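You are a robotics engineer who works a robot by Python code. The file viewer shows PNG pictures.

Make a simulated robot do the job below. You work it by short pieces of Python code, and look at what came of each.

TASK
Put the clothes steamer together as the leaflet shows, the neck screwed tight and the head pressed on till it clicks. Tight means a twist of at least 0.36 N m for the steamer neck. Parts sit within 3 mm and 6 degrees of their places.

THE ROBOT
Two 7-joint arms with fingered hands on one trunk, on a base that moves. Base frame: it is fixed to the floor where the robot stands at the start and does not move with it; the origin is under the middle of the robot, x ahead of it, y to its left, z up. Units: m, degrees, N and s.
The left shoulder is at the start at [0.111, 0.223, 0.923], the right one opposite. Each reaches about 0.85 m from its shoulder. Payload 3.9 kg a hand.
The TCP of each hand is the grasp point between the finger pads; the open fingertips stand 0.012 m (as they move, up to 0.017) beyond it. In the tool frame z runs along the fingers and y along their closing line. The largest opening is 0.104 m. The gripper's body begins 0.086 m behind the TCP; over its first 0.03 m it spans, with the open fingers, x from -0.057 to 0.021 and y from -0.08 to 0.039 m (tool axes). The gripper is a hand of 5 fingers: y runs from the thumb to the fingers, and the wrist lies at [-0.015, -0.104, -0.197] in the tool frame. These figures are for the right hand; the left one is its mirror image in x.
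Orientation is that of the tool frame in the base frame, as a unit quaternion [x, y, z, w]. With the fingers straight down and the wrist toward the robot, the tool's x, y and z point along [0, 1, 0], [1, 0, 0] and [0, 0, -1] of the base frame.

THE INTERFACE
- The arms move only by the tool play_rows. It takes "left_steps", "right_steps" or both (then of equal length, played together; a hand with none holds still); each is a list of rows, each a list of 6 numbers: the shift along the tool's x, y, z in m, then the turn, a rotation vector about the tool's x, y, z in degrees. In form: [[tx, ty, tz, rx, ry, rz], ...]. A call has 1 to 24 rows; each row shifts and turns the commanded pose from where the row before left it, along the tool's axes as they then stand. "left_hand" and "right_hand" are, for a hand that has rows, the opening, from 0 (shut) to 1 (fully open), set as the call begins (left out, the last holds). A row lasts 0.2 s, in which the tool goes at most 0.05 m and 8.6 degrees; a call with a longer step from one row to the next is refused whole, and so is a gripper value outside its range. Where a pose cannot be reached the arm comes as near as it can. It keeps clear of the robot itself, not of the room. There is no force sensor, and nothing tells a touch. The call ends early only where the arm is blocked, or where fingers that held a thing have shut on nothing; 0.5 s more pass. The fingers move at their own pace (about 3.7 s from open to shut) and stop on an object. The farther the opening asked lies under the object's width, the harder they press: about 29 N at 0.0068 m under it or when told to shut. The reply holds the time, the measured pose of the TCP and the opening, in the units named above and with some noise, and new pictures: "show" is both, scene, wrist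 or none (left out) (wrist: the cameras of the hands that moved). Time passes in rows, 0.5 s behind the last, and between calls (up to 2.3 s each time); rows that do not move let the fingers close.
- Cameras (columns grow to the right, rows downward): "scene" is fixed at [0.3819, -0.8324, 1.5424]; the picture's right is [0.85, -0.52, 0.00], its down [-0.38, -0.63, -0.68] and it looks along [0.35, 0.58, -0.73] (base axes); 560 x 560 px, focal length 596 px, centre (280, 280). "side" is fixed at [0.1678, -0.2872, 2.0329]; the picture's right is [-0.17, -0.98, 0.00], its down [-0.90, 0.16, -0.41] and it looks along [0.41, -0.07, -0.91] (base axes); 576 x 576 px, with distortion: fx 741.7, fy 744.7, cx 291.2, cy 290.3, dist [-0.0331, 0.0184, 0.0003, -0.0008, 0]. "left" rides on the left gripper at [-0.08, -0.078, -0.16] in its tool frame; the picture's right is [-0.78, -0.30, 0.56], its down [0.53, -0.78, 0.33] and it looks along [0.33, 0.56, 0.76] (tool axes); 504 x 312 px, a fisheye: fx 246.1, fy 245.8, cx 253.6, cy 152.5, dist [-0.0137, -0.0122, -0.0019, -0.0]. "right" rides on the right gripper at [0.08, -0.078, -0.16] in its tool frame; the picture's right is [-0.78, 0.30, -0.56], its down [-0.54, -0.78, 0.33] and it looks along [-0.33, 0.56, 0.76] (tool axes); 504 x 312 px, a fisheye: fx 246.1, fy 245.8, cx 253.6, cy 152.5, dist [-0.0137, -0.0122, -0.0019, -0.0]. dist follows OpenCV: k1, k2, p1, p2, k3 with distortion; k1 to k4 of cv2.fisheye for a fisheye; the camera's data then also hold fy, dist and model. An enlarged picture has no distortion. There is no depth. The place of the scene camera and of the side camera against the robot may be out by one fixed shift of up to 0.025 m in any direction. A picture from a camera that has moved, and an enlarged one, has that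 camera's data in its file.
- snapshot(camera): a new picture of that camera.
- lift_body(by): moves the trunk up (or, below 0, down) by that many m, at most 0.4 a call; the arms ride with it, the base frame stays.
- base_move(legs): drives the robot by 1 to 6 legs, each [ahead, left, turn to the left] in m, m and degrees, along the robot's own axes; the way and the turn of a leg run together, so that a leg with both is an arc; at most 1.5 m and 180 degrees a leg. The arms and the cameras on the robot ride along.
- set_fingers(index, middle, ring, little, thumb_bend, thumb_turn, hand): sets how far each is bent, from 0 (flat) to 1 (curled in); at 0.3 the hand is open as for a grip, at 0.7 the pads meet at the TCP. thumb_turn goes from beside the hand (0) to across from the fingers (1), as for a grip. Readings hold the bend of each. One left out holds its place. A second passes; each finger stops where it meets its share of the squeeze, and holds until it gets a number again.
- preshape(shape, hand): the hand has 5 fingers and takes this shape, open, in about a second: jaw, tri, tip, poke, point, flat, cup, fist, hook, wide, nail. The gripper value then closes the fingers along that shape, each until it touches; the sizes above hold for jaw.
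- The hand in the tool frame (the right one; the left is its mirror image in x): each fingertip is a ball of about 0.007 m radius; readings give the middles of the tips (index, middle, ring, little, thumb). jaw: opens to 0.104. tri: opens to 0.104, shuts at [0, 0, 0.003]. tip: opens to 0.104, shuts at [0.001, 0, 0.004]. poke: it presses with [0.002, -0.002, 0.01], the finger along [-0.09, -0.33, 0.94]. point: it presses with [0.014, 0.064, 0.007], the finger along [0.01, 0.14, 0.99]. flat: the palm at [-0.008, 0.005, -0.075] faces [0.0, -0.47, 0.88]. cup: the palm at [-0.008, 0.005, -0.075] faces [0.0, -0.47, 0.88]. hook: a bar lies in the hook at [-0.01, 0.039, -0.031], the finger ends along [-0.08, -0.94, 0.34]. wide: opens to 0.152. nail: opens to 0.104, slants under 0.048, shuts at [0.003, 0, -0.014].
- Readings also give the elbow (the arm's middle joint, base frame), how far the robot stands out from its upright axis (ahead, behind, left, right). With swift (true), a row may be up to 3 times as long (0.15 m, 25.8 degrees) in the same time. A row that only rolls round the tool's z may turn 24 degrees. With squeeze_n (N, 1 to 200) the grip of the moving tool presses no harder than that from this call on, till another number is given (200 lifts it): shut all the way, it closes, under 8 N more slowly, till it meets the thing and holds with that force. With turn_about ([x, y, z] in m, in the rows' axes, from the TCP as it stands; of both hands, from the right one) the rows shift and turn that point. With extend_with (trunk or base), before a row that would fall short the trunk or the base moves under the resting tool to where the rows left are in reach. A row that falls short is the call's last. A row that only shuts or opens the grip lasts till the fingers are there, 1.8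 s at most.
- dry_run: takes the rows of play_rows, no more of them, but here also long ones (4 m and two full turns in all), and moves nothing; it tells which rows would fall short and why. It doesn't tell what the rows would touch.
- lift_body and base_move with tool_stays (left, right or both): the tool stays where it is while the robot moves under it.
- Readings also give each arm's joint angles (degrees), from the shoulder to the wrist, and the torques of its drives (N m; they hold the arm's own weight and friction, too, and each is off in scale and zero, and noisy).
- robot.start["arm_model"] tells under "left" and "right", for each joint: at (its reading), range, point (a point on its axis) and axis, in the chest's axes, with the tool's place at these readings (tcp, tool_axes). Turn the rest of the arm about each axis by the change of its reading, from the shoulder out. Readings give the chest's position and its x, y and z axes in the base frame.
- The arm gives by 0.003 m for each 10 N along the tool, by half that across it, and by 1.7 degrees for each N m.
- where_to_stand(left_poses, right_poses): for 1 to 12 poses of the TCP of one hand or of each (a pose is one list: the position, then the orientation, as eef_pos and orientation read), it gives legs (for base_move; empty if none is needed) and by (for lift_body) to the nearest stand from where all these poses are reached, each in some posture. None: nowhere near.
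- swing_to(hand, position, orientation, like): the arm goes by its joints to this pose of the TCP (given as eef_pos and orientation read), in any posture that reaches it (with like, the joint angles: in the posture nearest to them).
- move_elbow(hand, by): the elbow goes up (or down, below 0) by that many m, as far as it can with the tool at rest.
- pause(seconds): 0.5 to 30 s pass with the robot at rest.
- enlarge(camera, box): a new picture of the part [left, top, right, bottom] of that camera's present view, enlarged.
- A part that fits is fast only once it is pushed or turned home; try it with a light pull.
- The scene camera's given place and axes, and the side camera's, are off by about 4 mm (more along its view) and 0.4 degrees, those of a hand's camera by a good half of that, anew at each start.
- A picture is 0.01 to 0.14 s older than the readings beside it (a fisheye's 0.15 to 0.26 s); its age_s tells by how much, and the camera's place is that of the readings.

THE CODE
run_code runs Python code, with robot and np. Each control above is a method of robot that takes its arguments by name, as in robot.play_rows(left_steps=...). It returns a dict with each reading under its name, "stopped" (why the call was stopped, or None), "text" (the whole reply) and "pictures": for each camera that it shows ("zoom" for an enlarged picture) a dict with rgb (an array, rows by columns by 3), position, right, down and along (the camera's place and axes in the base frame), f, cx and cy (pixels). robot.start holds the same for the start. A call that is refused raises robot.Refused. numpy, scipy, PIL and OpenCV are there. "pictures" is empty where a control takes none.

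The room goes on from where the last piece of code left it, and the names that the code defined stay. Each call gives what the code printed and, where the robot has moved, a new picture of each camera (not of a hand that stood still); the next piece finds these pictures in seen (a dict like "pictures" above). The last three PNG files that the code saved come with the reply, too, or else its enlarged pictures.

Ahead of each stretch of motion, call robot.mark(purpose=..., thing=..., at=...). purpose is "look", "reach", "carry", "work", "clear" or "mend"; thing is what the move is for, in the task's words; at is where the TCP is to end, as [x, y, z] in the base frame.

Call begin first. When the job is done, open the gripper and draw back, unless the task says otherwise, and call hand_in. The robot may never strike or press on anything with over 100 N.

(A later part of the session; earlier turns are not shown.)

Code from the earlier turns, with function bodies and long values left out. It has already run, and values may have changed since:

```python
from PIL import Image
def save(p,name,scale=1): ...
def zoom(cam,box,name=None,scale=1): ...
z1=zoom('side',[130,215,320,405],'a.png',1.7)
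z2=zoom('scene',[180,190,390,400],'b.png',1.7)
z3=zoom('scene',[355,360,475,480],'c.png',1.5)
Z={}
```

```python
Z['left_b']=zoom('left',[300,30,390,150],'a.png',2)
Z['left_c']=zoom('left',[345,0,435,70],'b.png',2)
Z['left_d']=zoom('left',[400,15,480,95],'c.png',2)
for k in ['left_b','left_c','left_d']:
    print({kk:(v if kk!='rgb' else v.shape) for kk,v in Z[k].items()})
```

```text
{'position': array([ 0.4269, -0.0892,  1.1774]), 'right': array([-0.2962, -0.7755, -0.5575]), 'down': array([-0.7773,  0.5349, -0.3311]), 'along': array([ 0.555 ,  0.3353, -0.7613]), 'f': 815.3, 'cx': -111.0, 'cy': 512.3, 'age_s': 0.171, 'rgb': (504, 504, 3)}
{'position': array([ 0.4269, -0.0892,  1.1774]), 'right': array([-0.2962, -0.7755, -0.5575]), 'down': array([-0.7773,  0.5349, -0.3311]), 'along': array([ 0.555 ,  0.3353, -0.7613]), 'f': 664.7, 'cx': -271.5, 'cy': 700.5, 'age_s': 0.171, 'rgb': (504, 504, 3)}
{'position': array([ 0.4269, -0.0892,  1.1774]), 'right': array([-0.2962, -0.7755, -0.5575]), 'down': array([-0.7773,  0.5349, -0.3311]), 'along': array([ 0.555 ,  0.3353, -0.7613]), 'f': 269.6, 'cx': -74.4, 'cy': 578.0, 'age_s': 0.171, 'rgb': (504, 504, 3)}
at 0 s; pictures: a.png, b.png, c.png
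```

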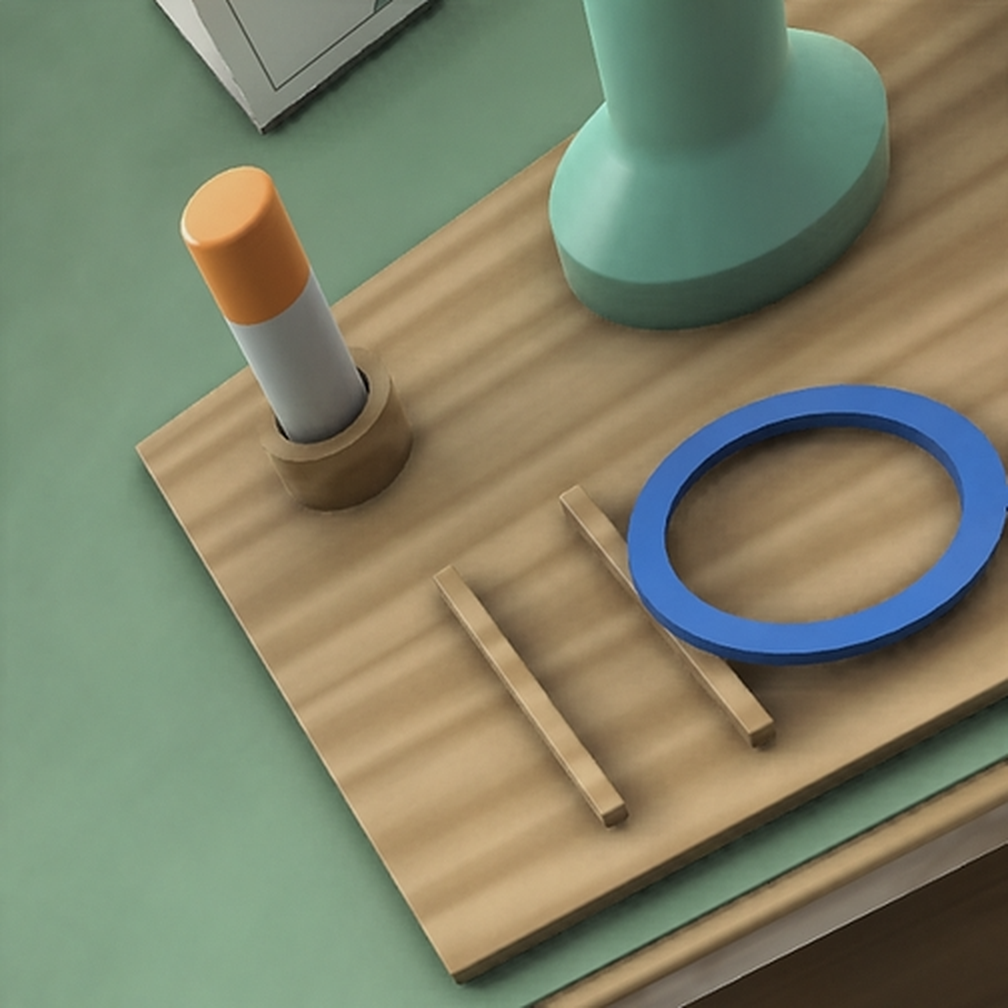

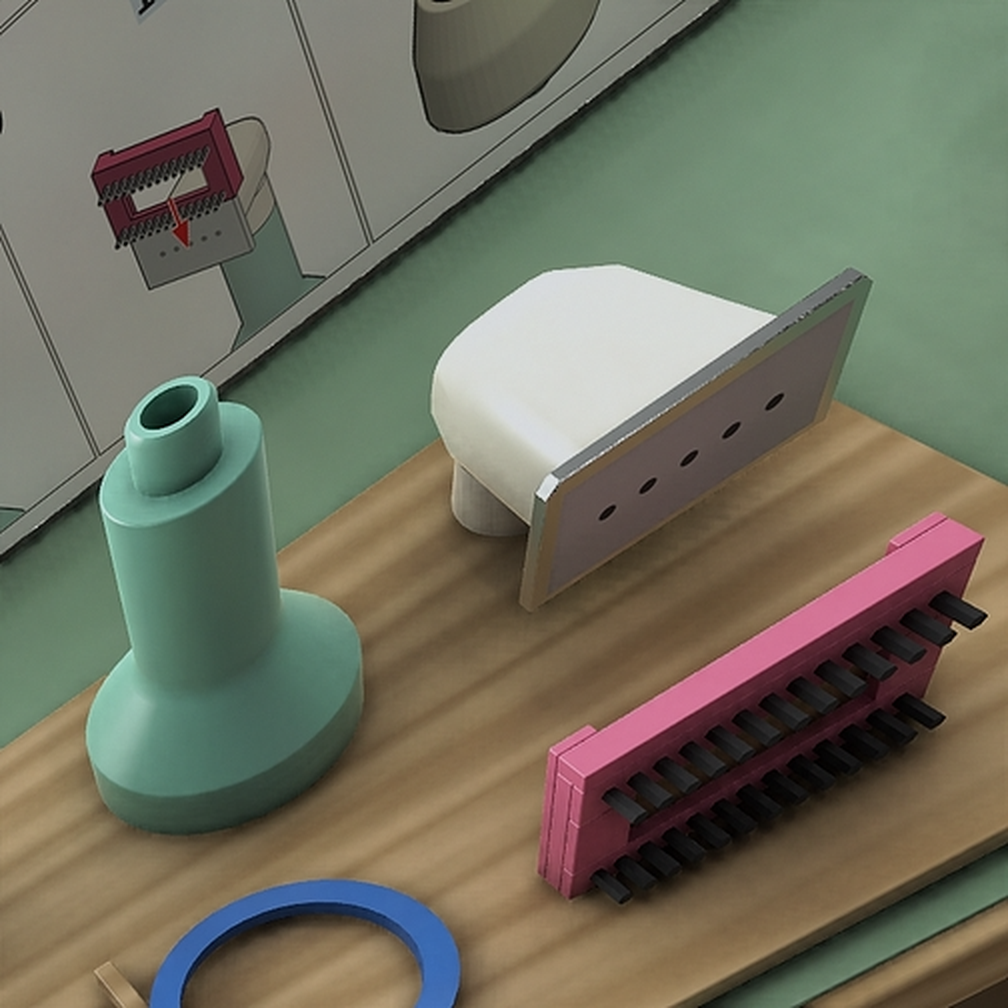

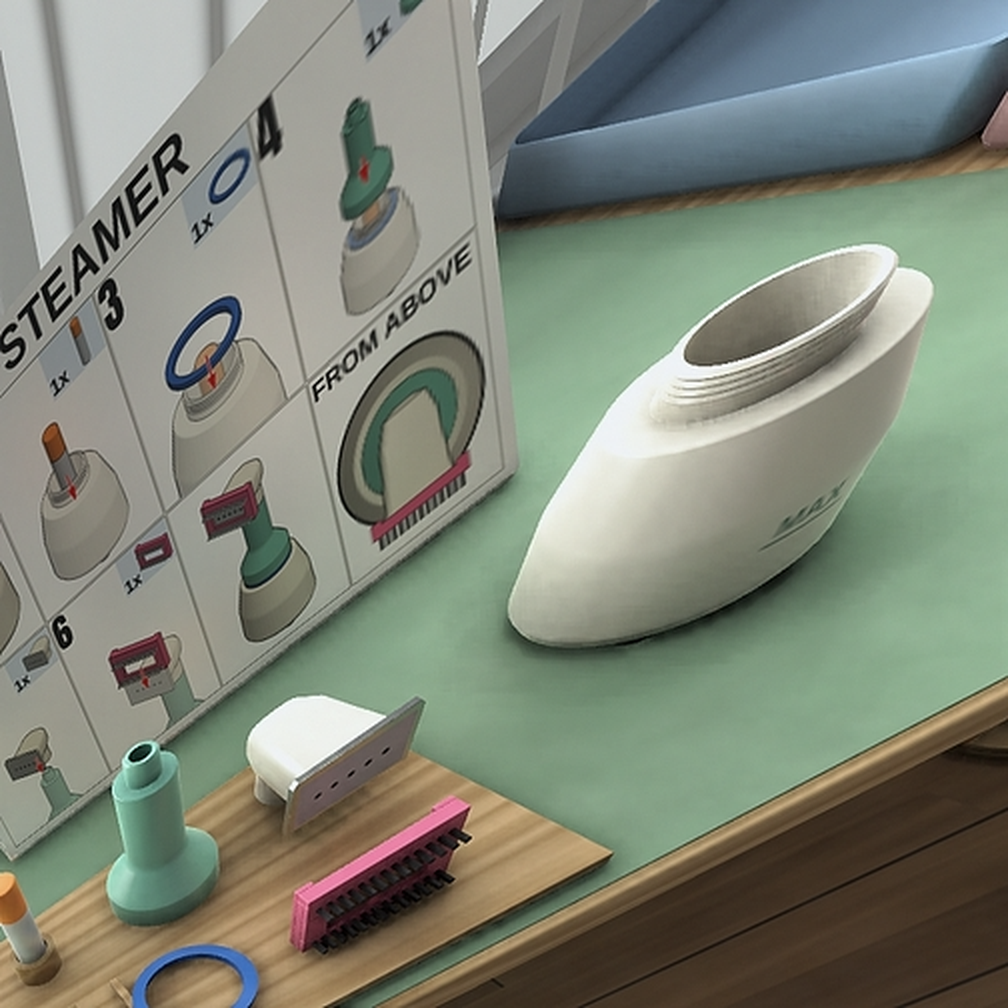

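```python
Z['side_neck']=zoom('side',[135,215,250,330],'a.png',1.7)
Z['scene_neck']=zoom('scene',[245,198,355,308],'b.png',1.7)
Z['right_c']=zoom('right',[160,30,244,114],'c.png',2)
```

```text
at 0 s; pictures: a.png, b.png, c.png
```

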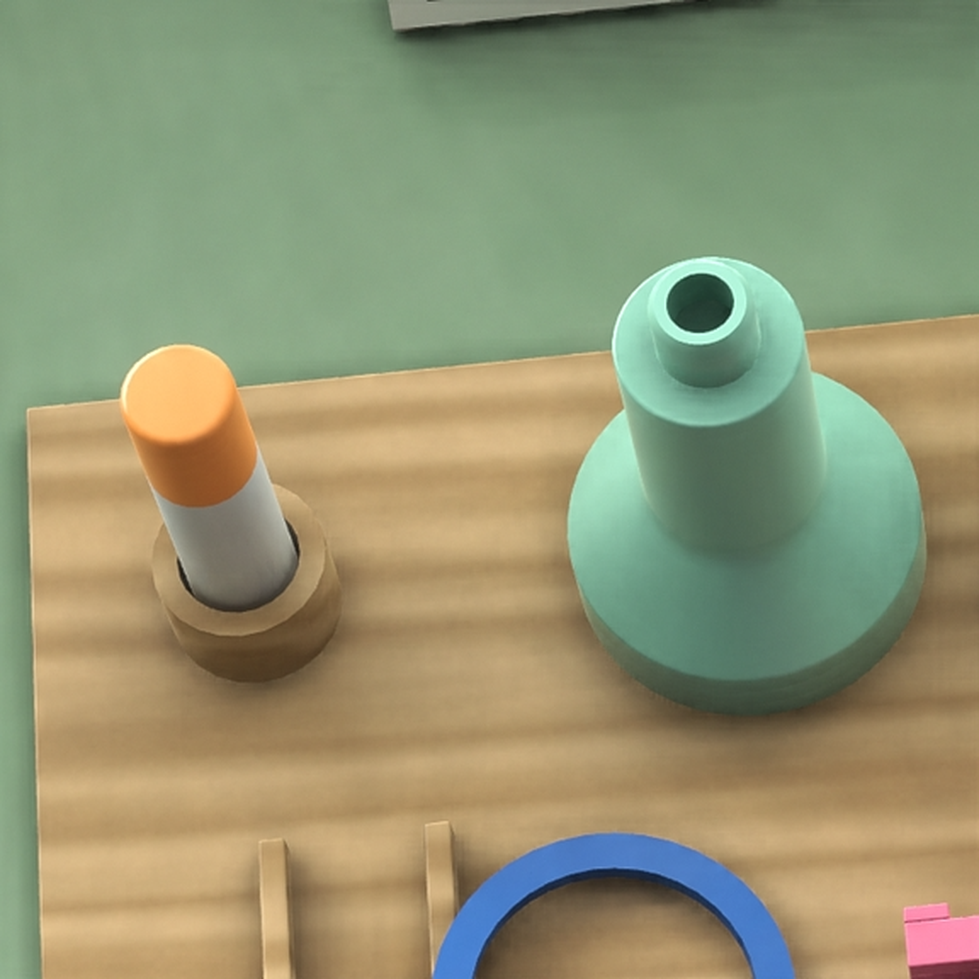

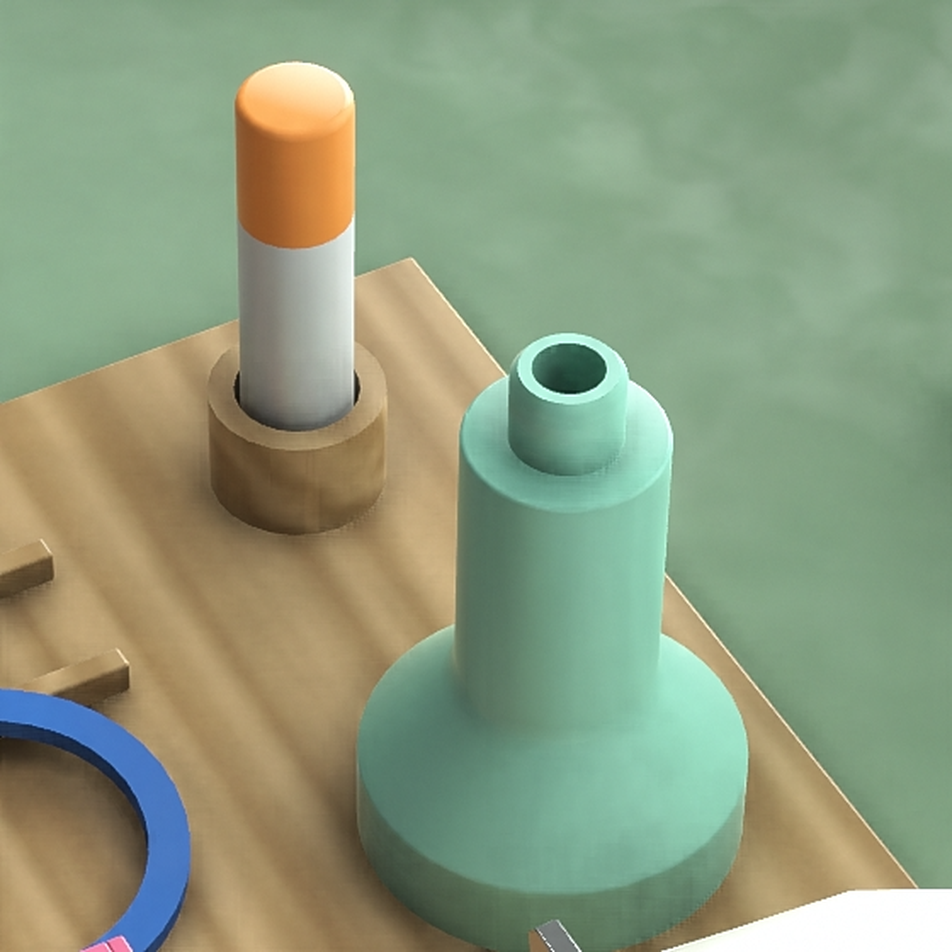

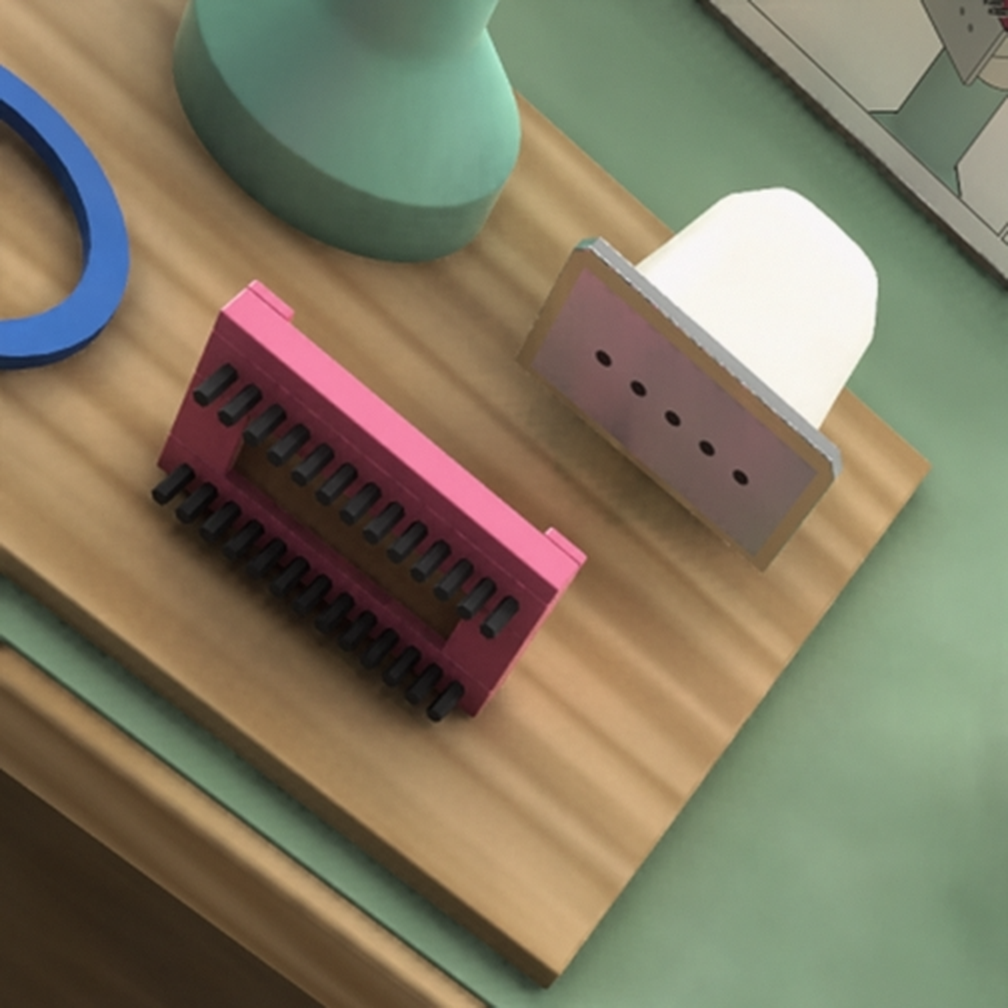

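```python
from scipy.spatial.transform import Rotation as Rot
from scipy.optimize import least_squares
import cv2
np.set_printoptions(precision=4,suppress=True,linewidth=150)
Z['side_b']=z1; Z['scene_b']=z2; Z['scene_tank']=z3
for k,p in Z.items():
    p['cam']=k.split('_')[0]
    n=p['rgb'].shape[0]
    s={'side':1.7,'scene':1.7,'left':2,'right':2}[p['cam']]
    if k=='scene_tank': s=1.5
    p['s']=int(n*s)/n
CAMS=['scene','side','left','right']
CAL={c:np.zeros(6) for c in CAMS}
def campose(p,cal=None):
    cal=CAL if cal is None else cal
    R=np.array([p['right'],p['down'],p['along']]).T
    U,_,Vt=np.linalg.svd(R); R=U@Vt
    d=cal[p['cam']]
    return np.array(p['position'])+R@d[:3], R@Rot.from_rotvec(d[3:]).as_matrix()
def proj(p,X,cal=None):
    # display coords (continuous, origin at the corner)
    t,R=campose(p,cal)
    q=(np.atleast_2d(X)-t)@R
    uv=np.stack([p['f']*q[:,0]/q[:,2]+p['cx'],p['f']*q[:,1]/q[:,2]+p['cy']],1)*p['s']
    return uv if np.ndim(X)>1 else uv[0]
def ray(p,uv,cal=None):
    t,R=campose(p,cal)
    d=R@np.array([(uv[0]/p['s']-p['cx'])/p['f'],(uv[1]/p['s']-p['cy'])/p['f'],1])
    return t,d/np.linalg.norm(d)
def tri(obs,cal=None,verbose=False):
    A=np.zeros((3,3));b=np.zeros(3)
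    for k,uv in obs:
        t,d=ray(Z[k],uv,cal);M=np.eye(3)-np.outer(d,d);A+=M;b+=M@t
    X=np.linalg.solve(A,b)
    if verbose:
        print(X,[round(1000*np.linalg.norm(np.cross(X-ray(Z[k],uv,cal)[0],ray(Z[k],uv,cal)[1])),2) for k,uv in obs])
    return X
def onz(k,uv,z):
    t,d=ray(Z[k],uv); return t+d*(z-t[2])/d[2]
OBS={
'bFL':[('side_neck',(27,409)),('scene_neck',(412,258)),('left_b',(136,446)),('right_a',(486,218))],
'bNL':[('side_b',(58,807)),('scene_b',(31,342)),('left_b',(454,975)),('right_a',(130,384))],
'bFR':[('side_head',(738,61)),('scene_b',(937,704)),('right_c',(931,464))],
'bNR':[('side_b',(965,712)),('right_c',(553,975)),('left_d',(613,853))],
'h1':[('side_head',(430.5,438)),('scene_head',(221,464)),('left_c',(607,512)),('right_c',(603,357.5))],
'h3':[('side_head',(528,428)),('scene_head',(285,553)),('left_c',(689,457.5)),('right_c',(672.5,418))],
'h5':[('side_head',(625.5,418)),('scene_head',(350.5,644)),('left_c',(774.5,401)),('right_c',(741,477.5))],
'neckhole':[('side_neck',(700,303)),('scene_neck',(569,368)),('left_c',(170,407)),('right_a',(788,294))],
'brL':[('side_head',(181,802)),('scene_brush',(304,246)),('left_c',(583,779)),('right_c',(221,310))],
'brR':[('side_head',(600,759)),('scene_brush',(548,618)),('left_c',(985,538)),('right_c',(557,594))],
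'maxL':[('side_tank',(457,795)),('scene_tank',(132,502)),('right_b',(321,684)),('left_d',(759,549))],
'maxR':[('side_tank',(618,777)),('scene_tank',(220,624)),('right_b',(423,767))],
'railF':[('side_ring',(157,296)),('scene_ring',(562,156)),('left_b',(433,576)),('right_a',(425,365))],
'railN':[('side_ring',(176,761)),('scene_ring',(96,327)),('left_b',(603,815)),('right_a',(279,447))],
}
def BA(OBS,known=[],verbose=True):
    names=list(OBS)
    x0=np.concatenate([CAL[c] for c in CAMS]+[tri(OBS[n]) for n in names])
    def unpack(x): return {c:x[6*i:6*i+6] for i,c in enumerate(CAMS)},x[24:].reshape(-1,3)
    def res(x):
        cal,P=unpack(x); r=[]
        for n,X in zip(names,P):
            for k,uv in OBS[n]: r+=list((proj(Z[k],X,cal)-np.array(uv))/1.2)
        for X,k,uv,sg in known: r+=list((proj(Z[k],np.array(X),cal)-np.array(uv))/sg)
        for c in CAMS:
            st,sr=(0.015,0.4) if c in('scene','side') else (0.002,0.22)
            r+=list(cal[c][:3]/st)+list(np.degrees(cal[c][3:])/sr)
        return np.array(r)
    s=least_squares(res,x0,x_scale=0.01)
    cal,P=unpack(s.x)
    C=np.linalg.inv(s.jac.T@s.jac); sd=np.sqrt(np.diag(C))
    if verbose:
        for i,c in enumerate(CAMS):
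            k=[k for k in Z if Z[k]['cam']==c][0]
            print(c,'dt world',(campose(Z[k],cal)[0]-Z[k]['position'])*1000,'dr',np.degrees(cal[c][3:]),'sd',sd[6*i:6*i+3]*1000)
        for i,(n,X) in enumerate(zip(names,P)):
            print(n,X,'sd',np.round(sd[24+3*i:27+3*i]*1000,1),[np.round(np.linalg.norm(proj(Z[k],X,cal)-np.array(uv)),1) for k,uv in OBS[n]])
    return cal,dict(zip(names,P))
cal,PT=BA(OBS); CAL.update(cal)
```

```text
scene dt world [-15.7226  -3.8869  -1.392 ] dr [ 0.3006 -0.0161 -0.1528] sd [3.8791 2.9307 5.0834]
side dt world [-16.6293  -2.2996   6.6436] dr [ 0.3007 -0.2579 -0.1426] sd [3.6088 4.2895 6.6306]
left dt world [-0.7076 -0.2026 -1.6634] dr [0.0324 0.0841 0.282 ] sd [1.7359 1.5798 1.6864]
right dt world [1.2827 0.3126 1.57  ] dr [-0.0003 -0.0045 -0.1806] sd [1.652  1.7653 1.4947]
bFL [ 0.8384 -0.1041  0.7618] sd [4.4 2.3 4.2] [np.float64(0.3), np.float64(0.7), np.float64(0.5), np.float64(0.6)]
bNL [ 0.6178 -0.0908  0.761 ] sd [2.8 2.2 4. ] [np.float64(0.4), np.float64(0.2), np.float64(0.7), np.float64(0.4)]
bFR [ 0.8187 -0.4249  0.7619] sd [4.2 2.5 4.1] [np.float64(0.3), np.float64(0.6), np.float64(0.8)]
bNR [ 0.5975 -0.4108  0.7621] sd [2.7 2.3 3.9] [np.float64(1.3), np.float64(1.1), np.float64(0.5)]
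h1 [ 0.7239 -0.3439  0.8006] sd [3.4 2.1 3.6] [np.float64(0.1), np.float64(0.4), np.float64(0.3), np.float64(0.7)]
h3 [ 0.7227 -0.3639  0.8006] sd [3.4 2.1 3.6] [np.float64(0.2), np.float64(0.5), np.float64(0.3), np.float64(0.5)]
h5 [ 0.7214 -0.3838  0.8006] sd [3.4 2.2 3.6] [np.float64(0.4), np.float64(0.3), np.float64(0.1), np.float64(0.5)]
neckhole [ 0.7722 -0.2614  0.8858] sd [3.7 1.9 3.1] [np.float64(0.6), np.float64(0.2), np.float64(0.4), np.float64(0.7)]
brL [ 0.6491 -0.2825  0.8122] sd [2.9 1.9 3.5] [np.float64(1.3), np.float64(1.9), np.float64(1.2), np.float64(2.1)]
brR [ 0.6437 -0.3654  0.8129] sd [2.9 2.1 3.5] [np.float64(0.5), np.float64(3.1), np.float64(0.8), np.float64(3.7)]
maxL [ 0.6947 -0.5487  0.7875] sd [3.4 3.1 3.8] [np.float64(0.4), np.float64(0.5), np.float64(0.3), np.float64(0.6)]
maxR [ 0.6933 -0.5786  0.7878] sd [3.3 3.3 3.8] [np.float64(0.8), np.float64(0.6), np.float64(0.9)]
railF [ 0.7198 -0.1462  0.7695] sd [3.5 2.1 4. ] [np.float64(0.4), np.float64(0.2), np.float64(0.3), np.float64(0.2)]
railN [ 0.63   -0.1407  0.769 ] sd [2.9 2.  3.9] [np.float64(0.8), np.float64(0.5), np.float64(0.8), np.float64(0.3)]
at 0 s; pictures: none, as the robot has not moved
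```

```python
from scipy.ndimage import map_coordinates, gaussian_filter
from PIL import ImageDraw
def basis(n):
    n=np.array(n,float);n/=np.linalg.norm(n)
    a=np.array([1.,0,0])-n*n[0];a/=np.linalg.norm(a)
    return a,np.cross(n,a),n
def circ(c,r,n=(0,0,1),N=180):
    a,b,_=basis(n);t=np.linspace(0,2*np.pi,N+1)
    return np.array(c)+r*(np.outer(np.cos(t),a)+np.outer(np.sin(t),b))
def dpoly(uv,P):
    a=P[:-1];d=P[1:]-a;w=np.array(uv)-a
    t=np.clip((w*d).sum(1)/(d*d).sum(1),0,1);e=w-t[:,None]*d
    i=np.argmin((e*e).sum(1))
    return (d[i,0]*e[i,1]-d[i,1]*e[i,0])/np.linalg.norm(d[i])
def fitcirc(obs,c0,r0,tilt=False,xy=None,verbose=True,n0=(0,0,1),rfix=None):
    def un(x):
        c=x[:3].copy()
        if xy is not None: c[:2]=xy
        return c,(x[3] if rfix is None else rfix),((x[4],x[5],1) if tilt else n0)
    def res(x):
        c,r,n=un(x);C=circ(c,r,n);o=[]
        for k,pts in obs.items():
            P=proj(Z[k],C);o+=[dpoly(uv,P) for uv in pts]
        return np.array(o)
    s=least_squares(res,np.r_[c0,r0,0,0],x_scale=[.01]*4+[.1,.1],loss='soft_l1')
    c,r,n=un(s.x)
    if verbose: print('c',c,'r %.4f'%r,'n',basis(n)[2],'rms %.1f'%np.sqrt(np.mean(res(s.x)**2)))
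    return c,r,basis(n)[2]
def overlay(k,curves,name,pts=[]):
    p=Z[k];im=Image.fromarray(p['rgb']);im=im.resize((int(round(im.width*p['s'])),int(round(im.height*p['s']))),Image.LANCZOS)
    d=ImageDraw.Draw(im)
    for C in curves: d.line([tuple(x-0.5) for x in proj(p,np.array(C))],fill=(255,0,0),width=1)
    for X in pts:
        u,v=proj(p,np.array(X))-0.5;d.line([(u-5,v),(u+5,v)],fill=(255,0,255));d.line([(u,v-5),(u,v+5)],fill=(255,0,255))
    im.save(name)
print('mouth');tc,tr,_=fitcirc({'side_tank':[(384,315),(677,312),(527,184),(535,443)],'scene_tank':[(338,215),(617,258),(455,118),(500,355)],'right_b':[(580,325),(625,273),(762,440),(715,492)]},[.75,-.55,.87],.025)
print('shoulder');fitcirc({'side_tank':[(259,365),(503,135),(530,592),(780,365)],'scene_tank':[(220,265),(420,86),(500,505)],'right_b':[(446,335),(525,240),(685,621),(769,530)]},tc,.04)
print('neckbase');fitcirc({'side_tank':[(528,511)],'scene_tank':[(490,428)],'right_b':[(511,375),(660,552)]},tc,.03,xy=tc[:2])
print('rim outer');fitcirc({'side_tank':[(535,457),(369,320)],'scene_tank':[(500,367),(324,215)],'right_b':[(570,325),(715,503),(625,262),(772,440)]},tc,.03,xy=tc[:2])
print('floor');fitcirc({'side_tank':[(485,349),(410,367),(608,415)],'scene_tank':[(402,291),(530,348)]},tc-[0,0,.05],.025,xy=tc[:2],rfix=tr)
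print('cart top');cc,cr,_=fitcirc({'side_neck':[(121,398),(178,345),(180,446),(237,392)],'scene_neck':[(235,103),(295,62),(355,103),(295,142)],'left_b':[(181,225),(247,166),(210,250),(274,195)]},[.775,-.15,.85],.01)
print('cart band');fitcirc({'side_neck':[(205,507),(160,492),(250,478)],'scene_neck':[(296,248),(243,229),(349,229)],'left_b':[(250,324),(305,288)],'right_a':[(550,209),(515,190)]},cc,.01)
print('holder top');fitcirc({'side_neck':[(153,565),(238,636),(325,557)],'scene_neck':[(207,393),(297,451),(387,393)],'left_b':[(260,432),(300,461),(389,380)]},cc-[0,0,.07],.016)
print('ring out');rc,rr,rn=fitcirc({'side_ring':[(363,490),(580,286),(801,487),(585,692)],'scene_ring':[(271,523),(505,334),(737,515),(505,711)],'left_b':[(628,550),(850,384),(785,654)],'right_a':[(411,495),(462,448)]},[.66,-.21,.77],.04,tilt=True)
print('ring in');fitcirc({'side_ring':[(410,490),(580,328),(753,487),(585,647)],'scene_ring':[(322,523),(505,372),(687,515),(505,669)],'left_b':[(666,540),(845,412),(795,623)]},rc,.03,tilt=True)
print('neck spigot top');nc,_,_=fitcirc({'side_neck':[(650,305),(700,259),(750,302),(701,346)],'scene_neck':[(517,367),(569,333),(621,368),(569,403)],'left_c':[(127,425),(195,376),(150,440)]},PT['neckhole'],.01)
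print('neck spigot base');fitcirc({'side_neck':[(710,386),(660,358),(760,340)],'scene_neck':[(509,435),(566,475),(625,440)],'left_c':[(155,496),(222,445)]},nc,.01,xy=nc[:2])
print('neck tube top');fitcirc({'side_neck':[(612,345),(710,426),(805,337),(712,257)],'scene_neck':[(460,437),(566,512),(674,442)],'left_c':[(99,495),(140,527),(265,432)]},nc,.02)
print('neck skirt top');fitcirc({'side_neck':[(568,527),(745,680),(921,520)],'scene_neck':[(357,752),(550,893),(748,755)],'left_c':[(86,745),(160,796),(361,655)],'left_b':[(549,215),(650,283),(887,110)]},nc-[0,0,.1],.036)
print('neck skirt bottom');fitcirc({'side_neck':[(750,714)],'scene_head':[(190,342)],'left_c':[(170,833)],'left_b':[(665,329)],'right_c':[(402,261)]},nc-[0,0,.12],.036,xy=nc[:2])
print('head socket bottom');hc,hr,_=fitcirc({'scene_head':[(602,660),(535,644),(700,612)],'left_c':[(490,536),(453,515),(525,533)]},[.77,-.365,.762],.016)
```

```text
mouth
c [ 0.7515 -0.5664  0.8638] r 0.0260 n [0. 0. 1.] rms 0.9
shoulder
c [ 0.7521 -0.5666  0.8448] r 0.0464 n [0. 0. 1.] rms 1.2
neckbase
c [ 0.7515 -0.5664  0.8491] r 0.0322 n [0. 0. 1.] rms 1.6
rim outer
c [ 0.7515 -0.5664  0.864 ] r 0.0287 n [0. 0. 1.] rms 0.9
floor
c [ 0.7515 -0.5664  0.8016] r 0.0260 n [0. 0. 1.] rms 2.4
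cart top
c [ 0.7794 -0.1508  0.8673] r 0.0121 n [0. 0. 1.] rms 0.9
cart band
c [ 0.7243 -0.1532  0.8313] r 0.0531 n [0. 0. 1.] rms 20.3
holder top
c [ 0.78   -0.1507  0.7873] r 0.0189 n [0. 0. 1.] rms 0.8
ring out
c [ 0.6686 -0.2183  0.7713] r 0.0393 n [-0.0151 -0.1084  0.994 ] rms 0.5
ring in
c [ 0.6687 -0.2183  0.7714] r 0.0307 n [-0.0232 -0.1147  0.9931] rms 0.6
neck spigot top
c [ 0.7725 -0.2611  0.8857] r 0.0100 n [0. 0. 1.] rms 1.4
neck spigot base
c [ 0.7725 -0.2611  0.8686] r 0.0108 n [0. 0. 1.] rms 1.2
neck tube top
c [ 0.7725 -0.2614  0.868 ] r 0.0202 n [0. 0. 1.] rms 0.7
neck skirt top
c [ 0.773  -0.2614  0.7818] r 0.0393 n [0. 0. 1.] rms 0.6
neck skirt bottom
c [ 0.7725 -0.2611  0.7615] r 0.0377 n [0. 0. 1.] rms 0.5
head socket bottom
c [ 0.7827 -0.3671  0.7614] r 0.0190 n [0. 0. 1.] rms 0.4
at 0 s; pictures: none, as the robot has not moved
```

```python
def Zm(key,cam,box,name=None,size=1000):
    p=zoom(cam,box);p['cam']=cam;p['s']=size/p['rgb'].shape[1];Z[key]=p
    if name: overlay(key,[],name)
    return p
p=Zm('side_in','side',[368,222,408,262])
a=p['rgb'].astype(float);a=np.clip((a-40)/(130-40),0,1)*255
Image.fromarray(a.astype(np.uint8)).resize((1000,1000),Image.LANCZOS).save('a.png')
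Zm('side_l3','side',[280,90,335,145],'b.png')
Zm('scene_l3','scene',[470,215,550,295],'c.png')
```

```text
at 0 s; pictures: a.png, b.png, c.png
```

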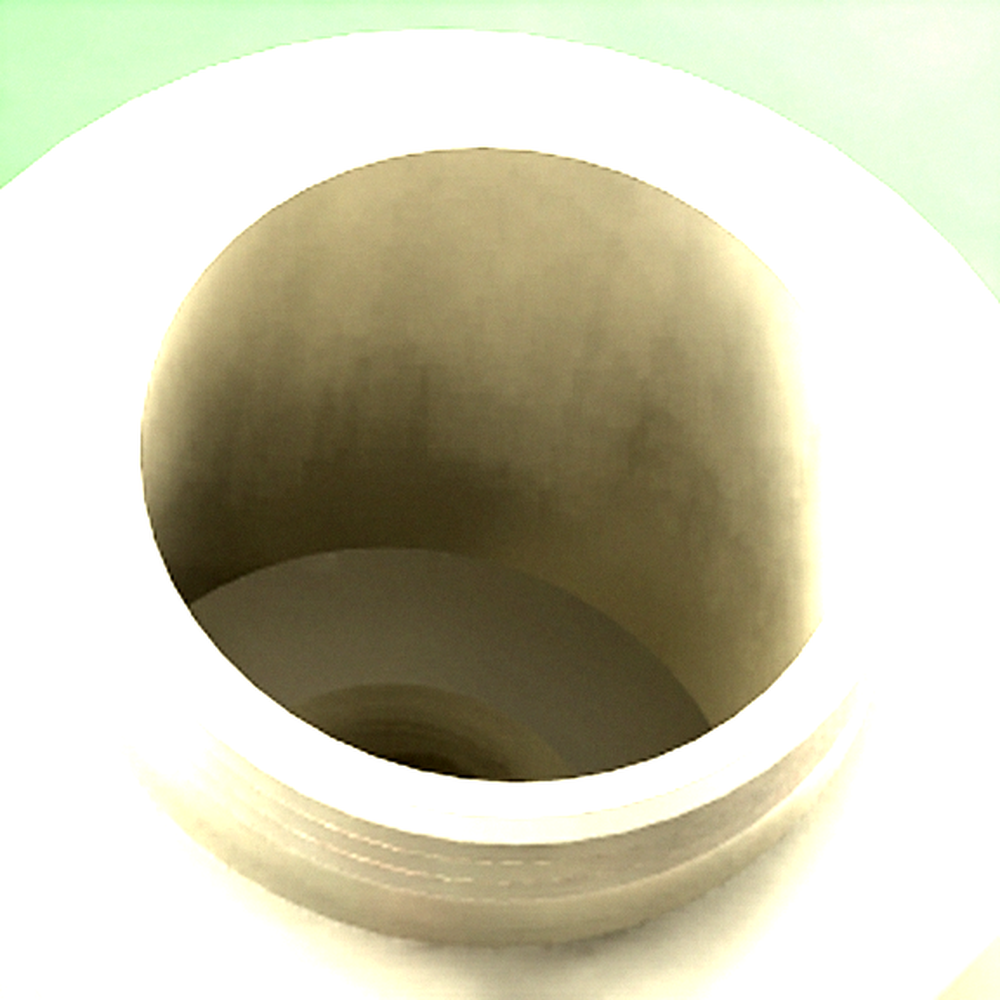

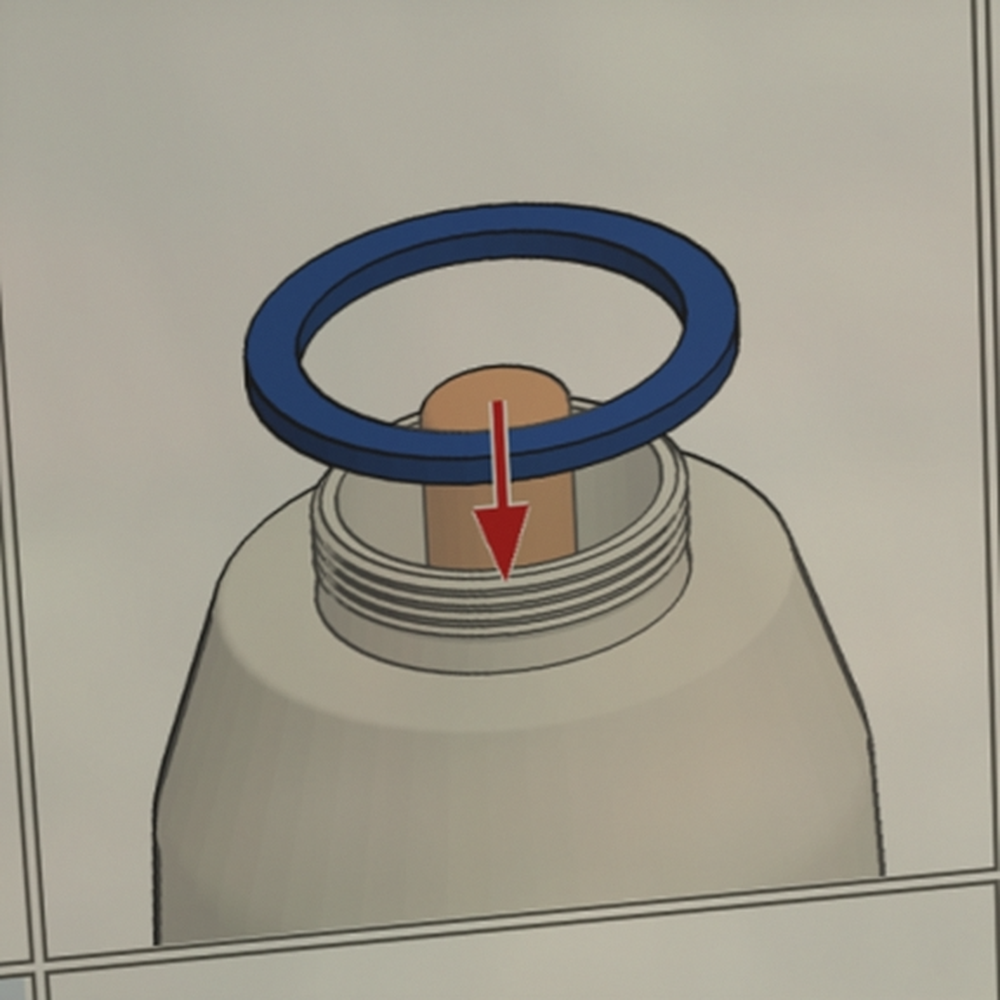

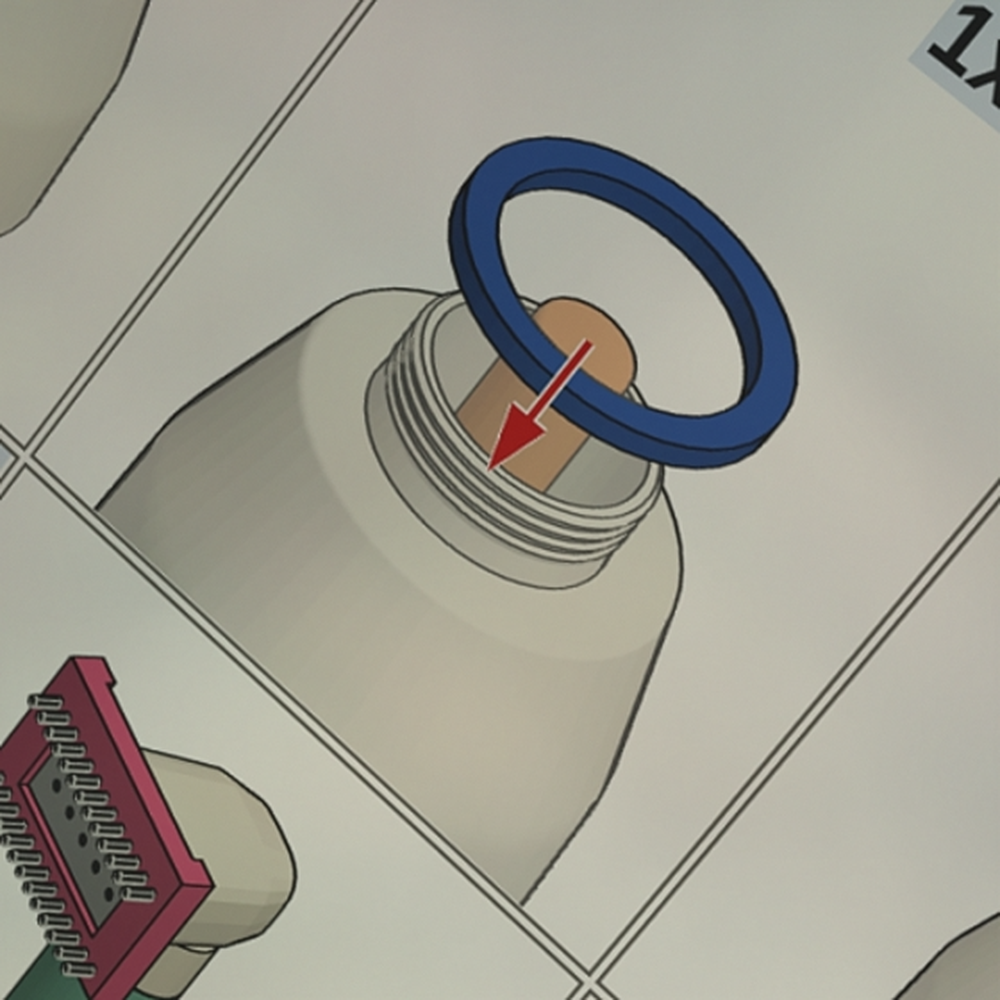

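```python
Zm('scene_lh','scene',[15,55,135,175],'a.png')
Zm('scene_rh','scene',[-10,300,140,450],'b.png')
Zm('left_f','left',[170,100,350,280],'c.png')
print(onz('side_in',(385,684),0.8016),onz('side_in',(560,768),0.8016),onz('side_in',(290,715),0.8016))
```

```text
Traceback (most recent call last):
  File "code12", line 3, in <module>
    Zm('scene_rh','scene',[-10,300,140,450],'b.png')
    ~~^^^^^^^^^^^^^^^^^^^^^^^^^^^^^^^^^^^^^^^^^^^^^^
  File "code11", line 3, in Zm
    p=zoom(cam,box);p['cam']=cam;p['s']=size/p['rgb'].shape[1];Z[key]=p
  File "code1", line 11, in zoom
    r=robot.enlarge(camera=cam,box=box)
Refused: -10 is not a number from 0 to 560
at 0 s; pictures: a.png
```

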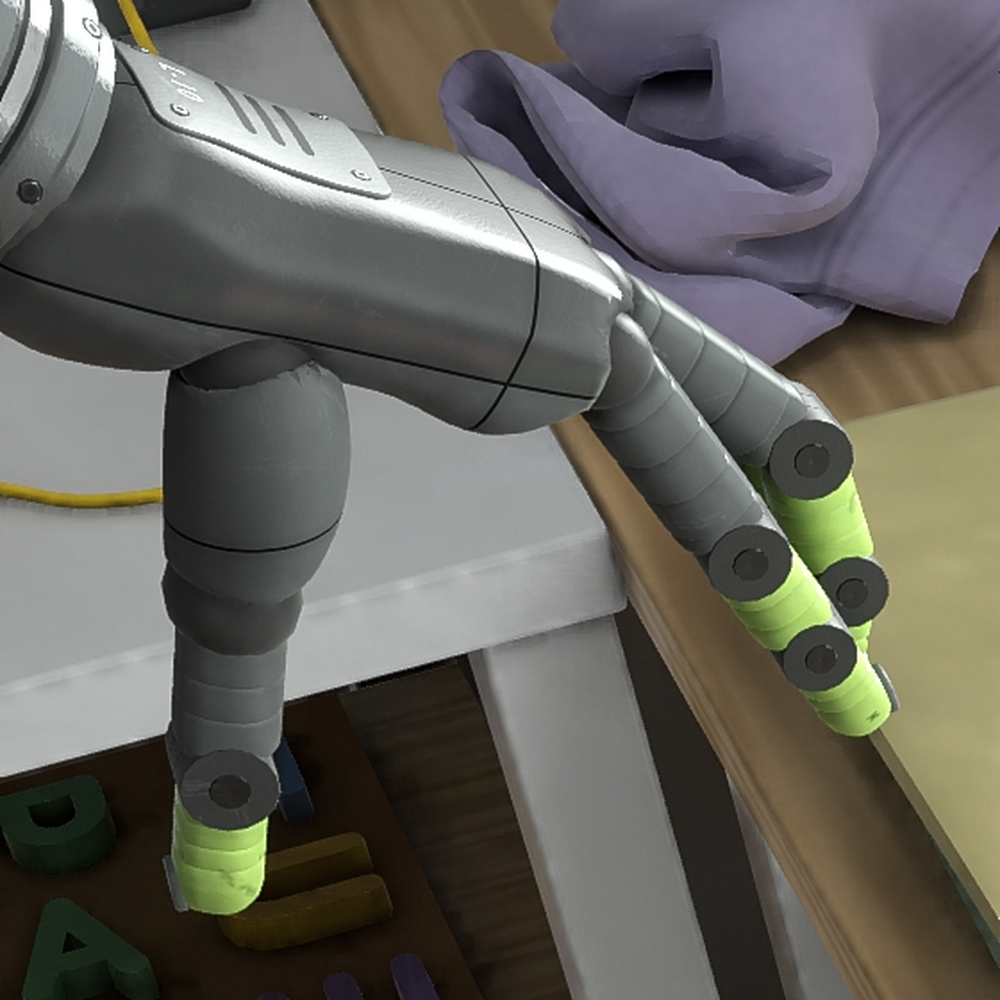

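```python
S=robot.start
def pose(r,h): return np.array(r[h+'_eef_pos']),Rot.from_quat(r[h+'_orientation']).as_matrix()
def tips(r,h):
    p,R=pose(r,h);return p+np.array(r[h+'_fingertips'])@R.T
def balls(k,P,r=0.007):
    t,_=campose(Z[k]);return [circ(X,r,X-t,40) for X in P]
Zm('scene_rh','scene',[0,300,150,450])
Zm('left_f','left',[170,100,350,280])
Zm('side_lh','side',[0,335,125,460])
overlay('scene_rh',balls('scene_rh',tips(S,'right')),'a.png')
overlay('left_f',balls('left_f',tips(S,'left')),'b.png')
overlay('scene_lh',balls('scene_lh',tips(S,'left')),'c.png')
print(onz('side_in',(385,684),0.8016)-tc,onz('side_in',(560,768),0.8016)-tc,onz('side_in',(290,715),0.8016)-tc)
```

```text
[ 0.0146 -0.0018 -0.0622] [ 0.0053 -0.0132 -0.0622] [ 0.0132  0.0059 -0.0622]
at 0 s; pictures: a.png, b.png, c.png
```

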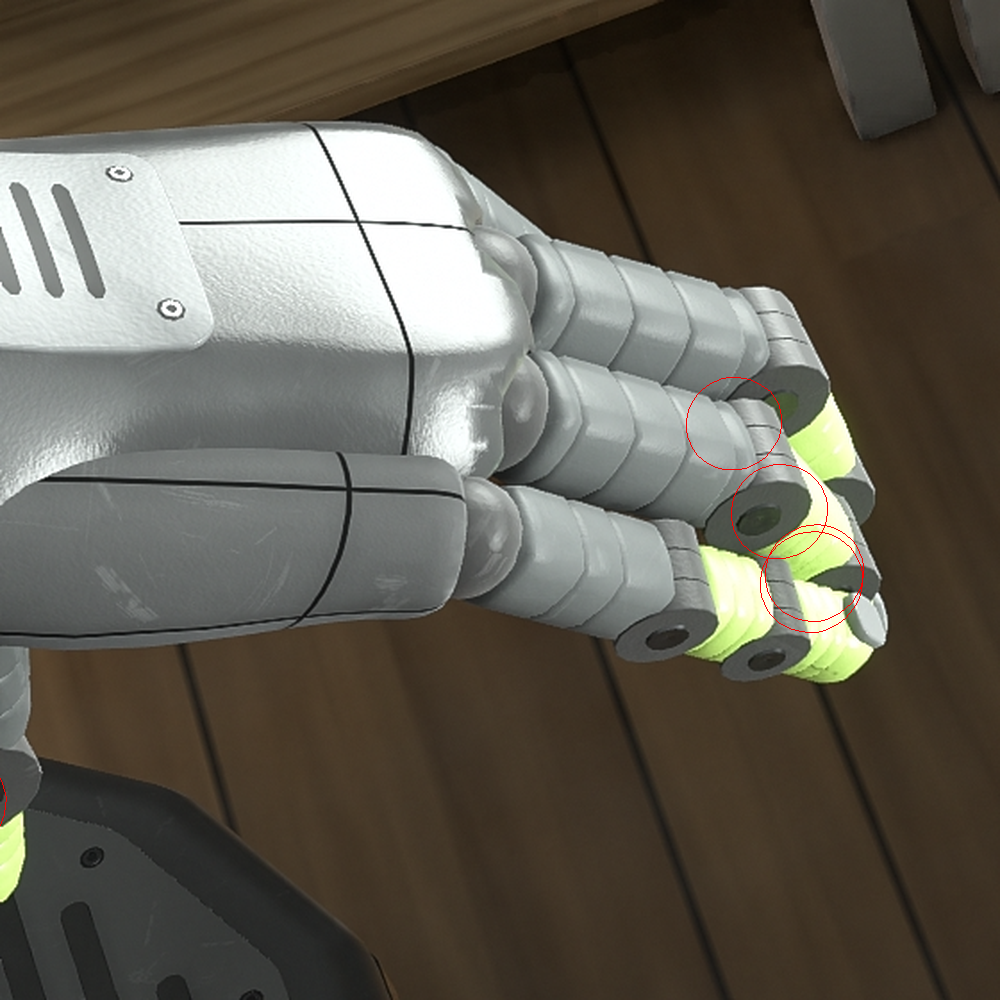

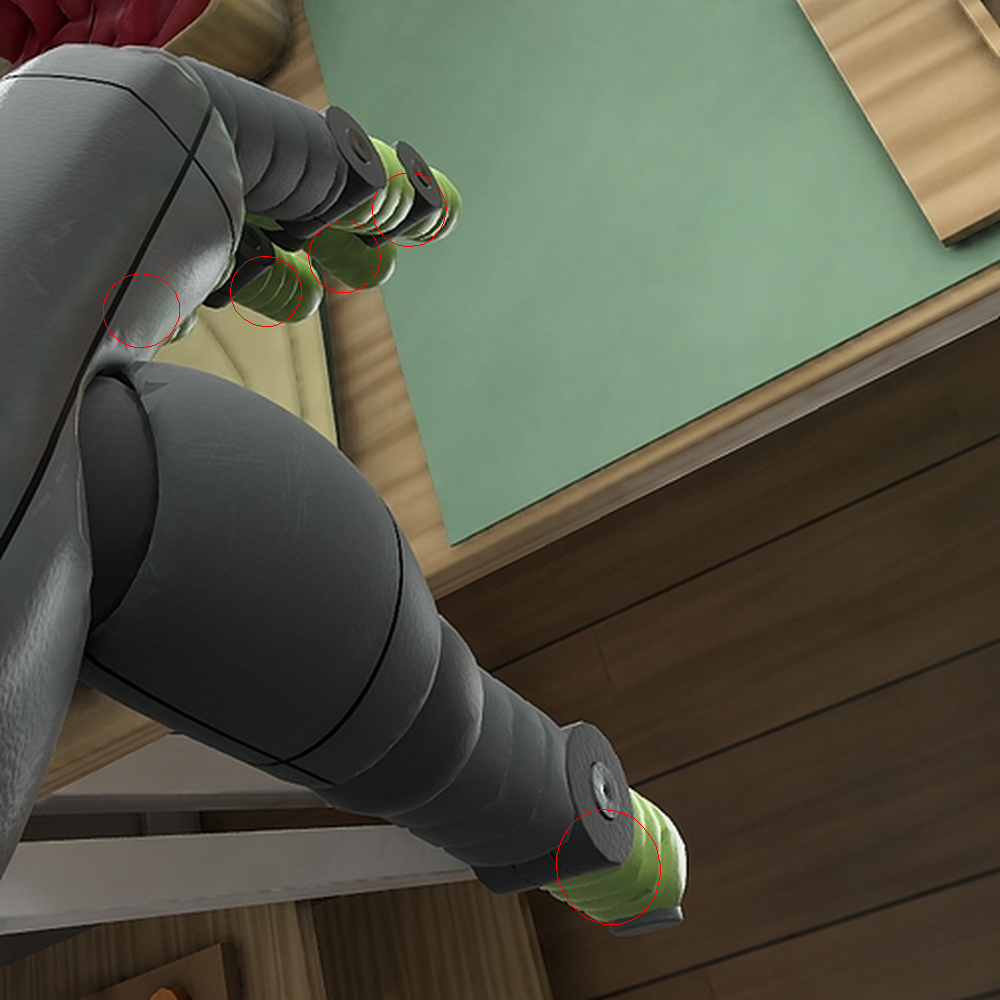

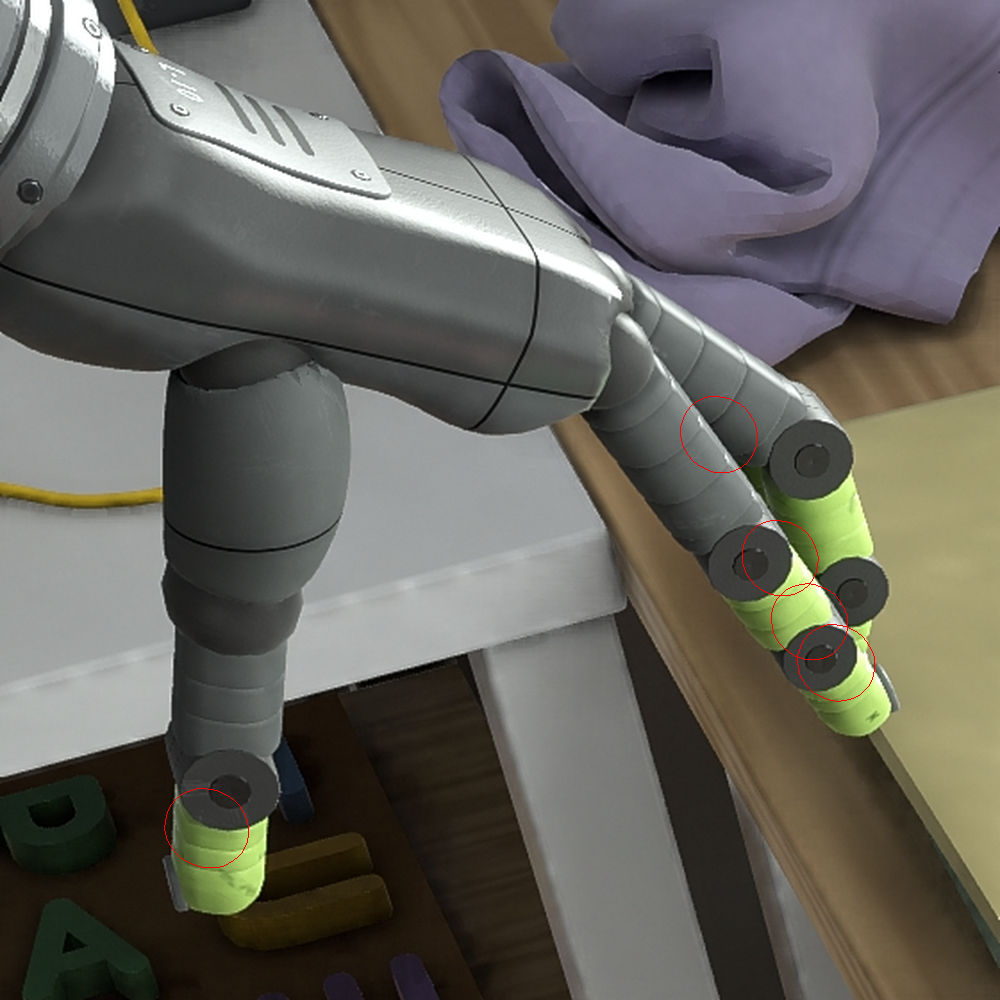

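```python
AM=S['arm_model']
def fk(h,q,full=False):
    m=AM[h];R=np.eye(3);t=np.zeros(3);pts=[];axs=[]
    for i in range(7):
        a=np.array(m['axis'][i]);a=a/np.linalg.norm(a);p=np.array(m['point'][i])
        pts.append(R@p+t);axs.append(R@a)
        th=np.radians(q[i]-m['at'][i]);K=np.array([[0,-a[2],a[1]],[a[2],0,-a[0]],[-a[1],a[0],0]])
        Ri=np.eye(3)+np.sin(th)*K+(1-np.cos(th))*K@K
        t=t+R@(p-Ri@p);R=R@Ri
    P=R@np.array(m['tcp'])+t;T=np.array(m['tool_axes']).T;U,_,Vt=np.linalg.svd(T);RT=R@U@Vt
    return (P,RT,np.array(pts),np.array(axs)) if full else (P,RT)
def jac(h,q):
    P,RT,pts,axs=fk(h,q,True)
    return np.vstack([np.cross(axs,P-pts).T,axs.T]),P,RT,pts
def ik(h,P,R,q0,it=80):
    rg=np.array(AM[h]['range']);q=np.array(q0,float);mid=rg.mean(1);half=(rg[:,1]-rg[:,0])/2
    for i in range(it):
        J,p,r,_=jac(h,q)
        e=np.r_[P-p,0.3*Rot.from_matrix(R@r.T).as_rotvec()];J=J.copy();J[3:]*=0.3
        Ji=J.T@np.linalg.inv(J@J.T+1e-4*np.eye(6))
        dq=Ji@e+(np.eye(7)-Ji@J)@(-0.15*((q-mid)/half)**5)*(i<it-10)
        dq=np.degrees(dq);dq*=min(1,15/max(abs(dq).max(),1e-9))
        q=np.clip(q+dq,rg[:,0],rg[:,1])
    return q,np.linalg.norm(e),np.min(np.minimum(q-rg[:,0],rg[:,1]-q))
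def chest(r): return np.array(r['chest position']),np.array(r['chest axes']).T
def down(yaw):
    a=np.radians(yaw);y=np.array([np.cos(a),np.sin(a),0]);z=np.array([0,0,-1.]);return np.array([np.cross(y,z),y,z]).T
def sideR(yaw,pitch):
    a=np.radians(yaw);b=np.radians(pitch)
    z=np.array([np.cos(a)*np.cos(b),np.sin(a)*np.cos(b),-np.sin(b)]);y=np.array([np.sin(a),-np.cos(a),0]);return np.array([np.cross(y,z),y,z]).T
def PQ(p,R): return [float(x) for x in p]+[float(x) for x in Rot.from_matrix(R).as_quat()]
LP=[PQ([.78,-.151,.855],down(-30)),PQ([.669,-.218,.772],down(0)),PQ([.77,-.366,.80],down(-93)),PQ([.652,-.324,.80],down(-93)),PQ([.7515,-.566,.94],down(10)),PQ([.7515,-.566,.94],down(-120)),PQ([.74,-.566,1.03],down(-93)),PQ([.69,-.563,1.08],down(-93)),PQ([.7515,-.566,.85],down(0))]
RP=[PQ([.7515,-.566,.82],sideR(50,15))]
r=robot.where_to_stand(left_poses=LP,right_poses=RP);print(r['text'])
r=robot.where_to_stand(left_poses=LP);print(r['text'])
Z['scene0']=dict(S['pictures']['scene'],cam='scene',s=1)
Zm('side0','side',[0,0,576,576],'a.png')
Zm('right0','right',[0,130,130,312],'b.png')
Zm('right1','right',[150,100,350,300],'c.png')
for z in (0.1,0.2,0.3): print(onz('scene0',(83,520),z),onz('scene0',(60,455),z))
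```

```text
legs: [[0.3, -0.525, 0.0]]
by: 0.1
legs: [[0.3, -0.525, 0.0]]
by: 0.1
[ 0.252  -0.1131  0.1   ] [0.2552 0.0812 0.1   ]
[ 0.26   -0.1633  0.2   ] [0.2629 0.0175 0.2   ]
[ 0.2679 -0.2135  0.3   ] [ 0.2706 -0.0462  0.3   ]
at 0 s; pictures: scene, side, a.png, b.png, c.png
```

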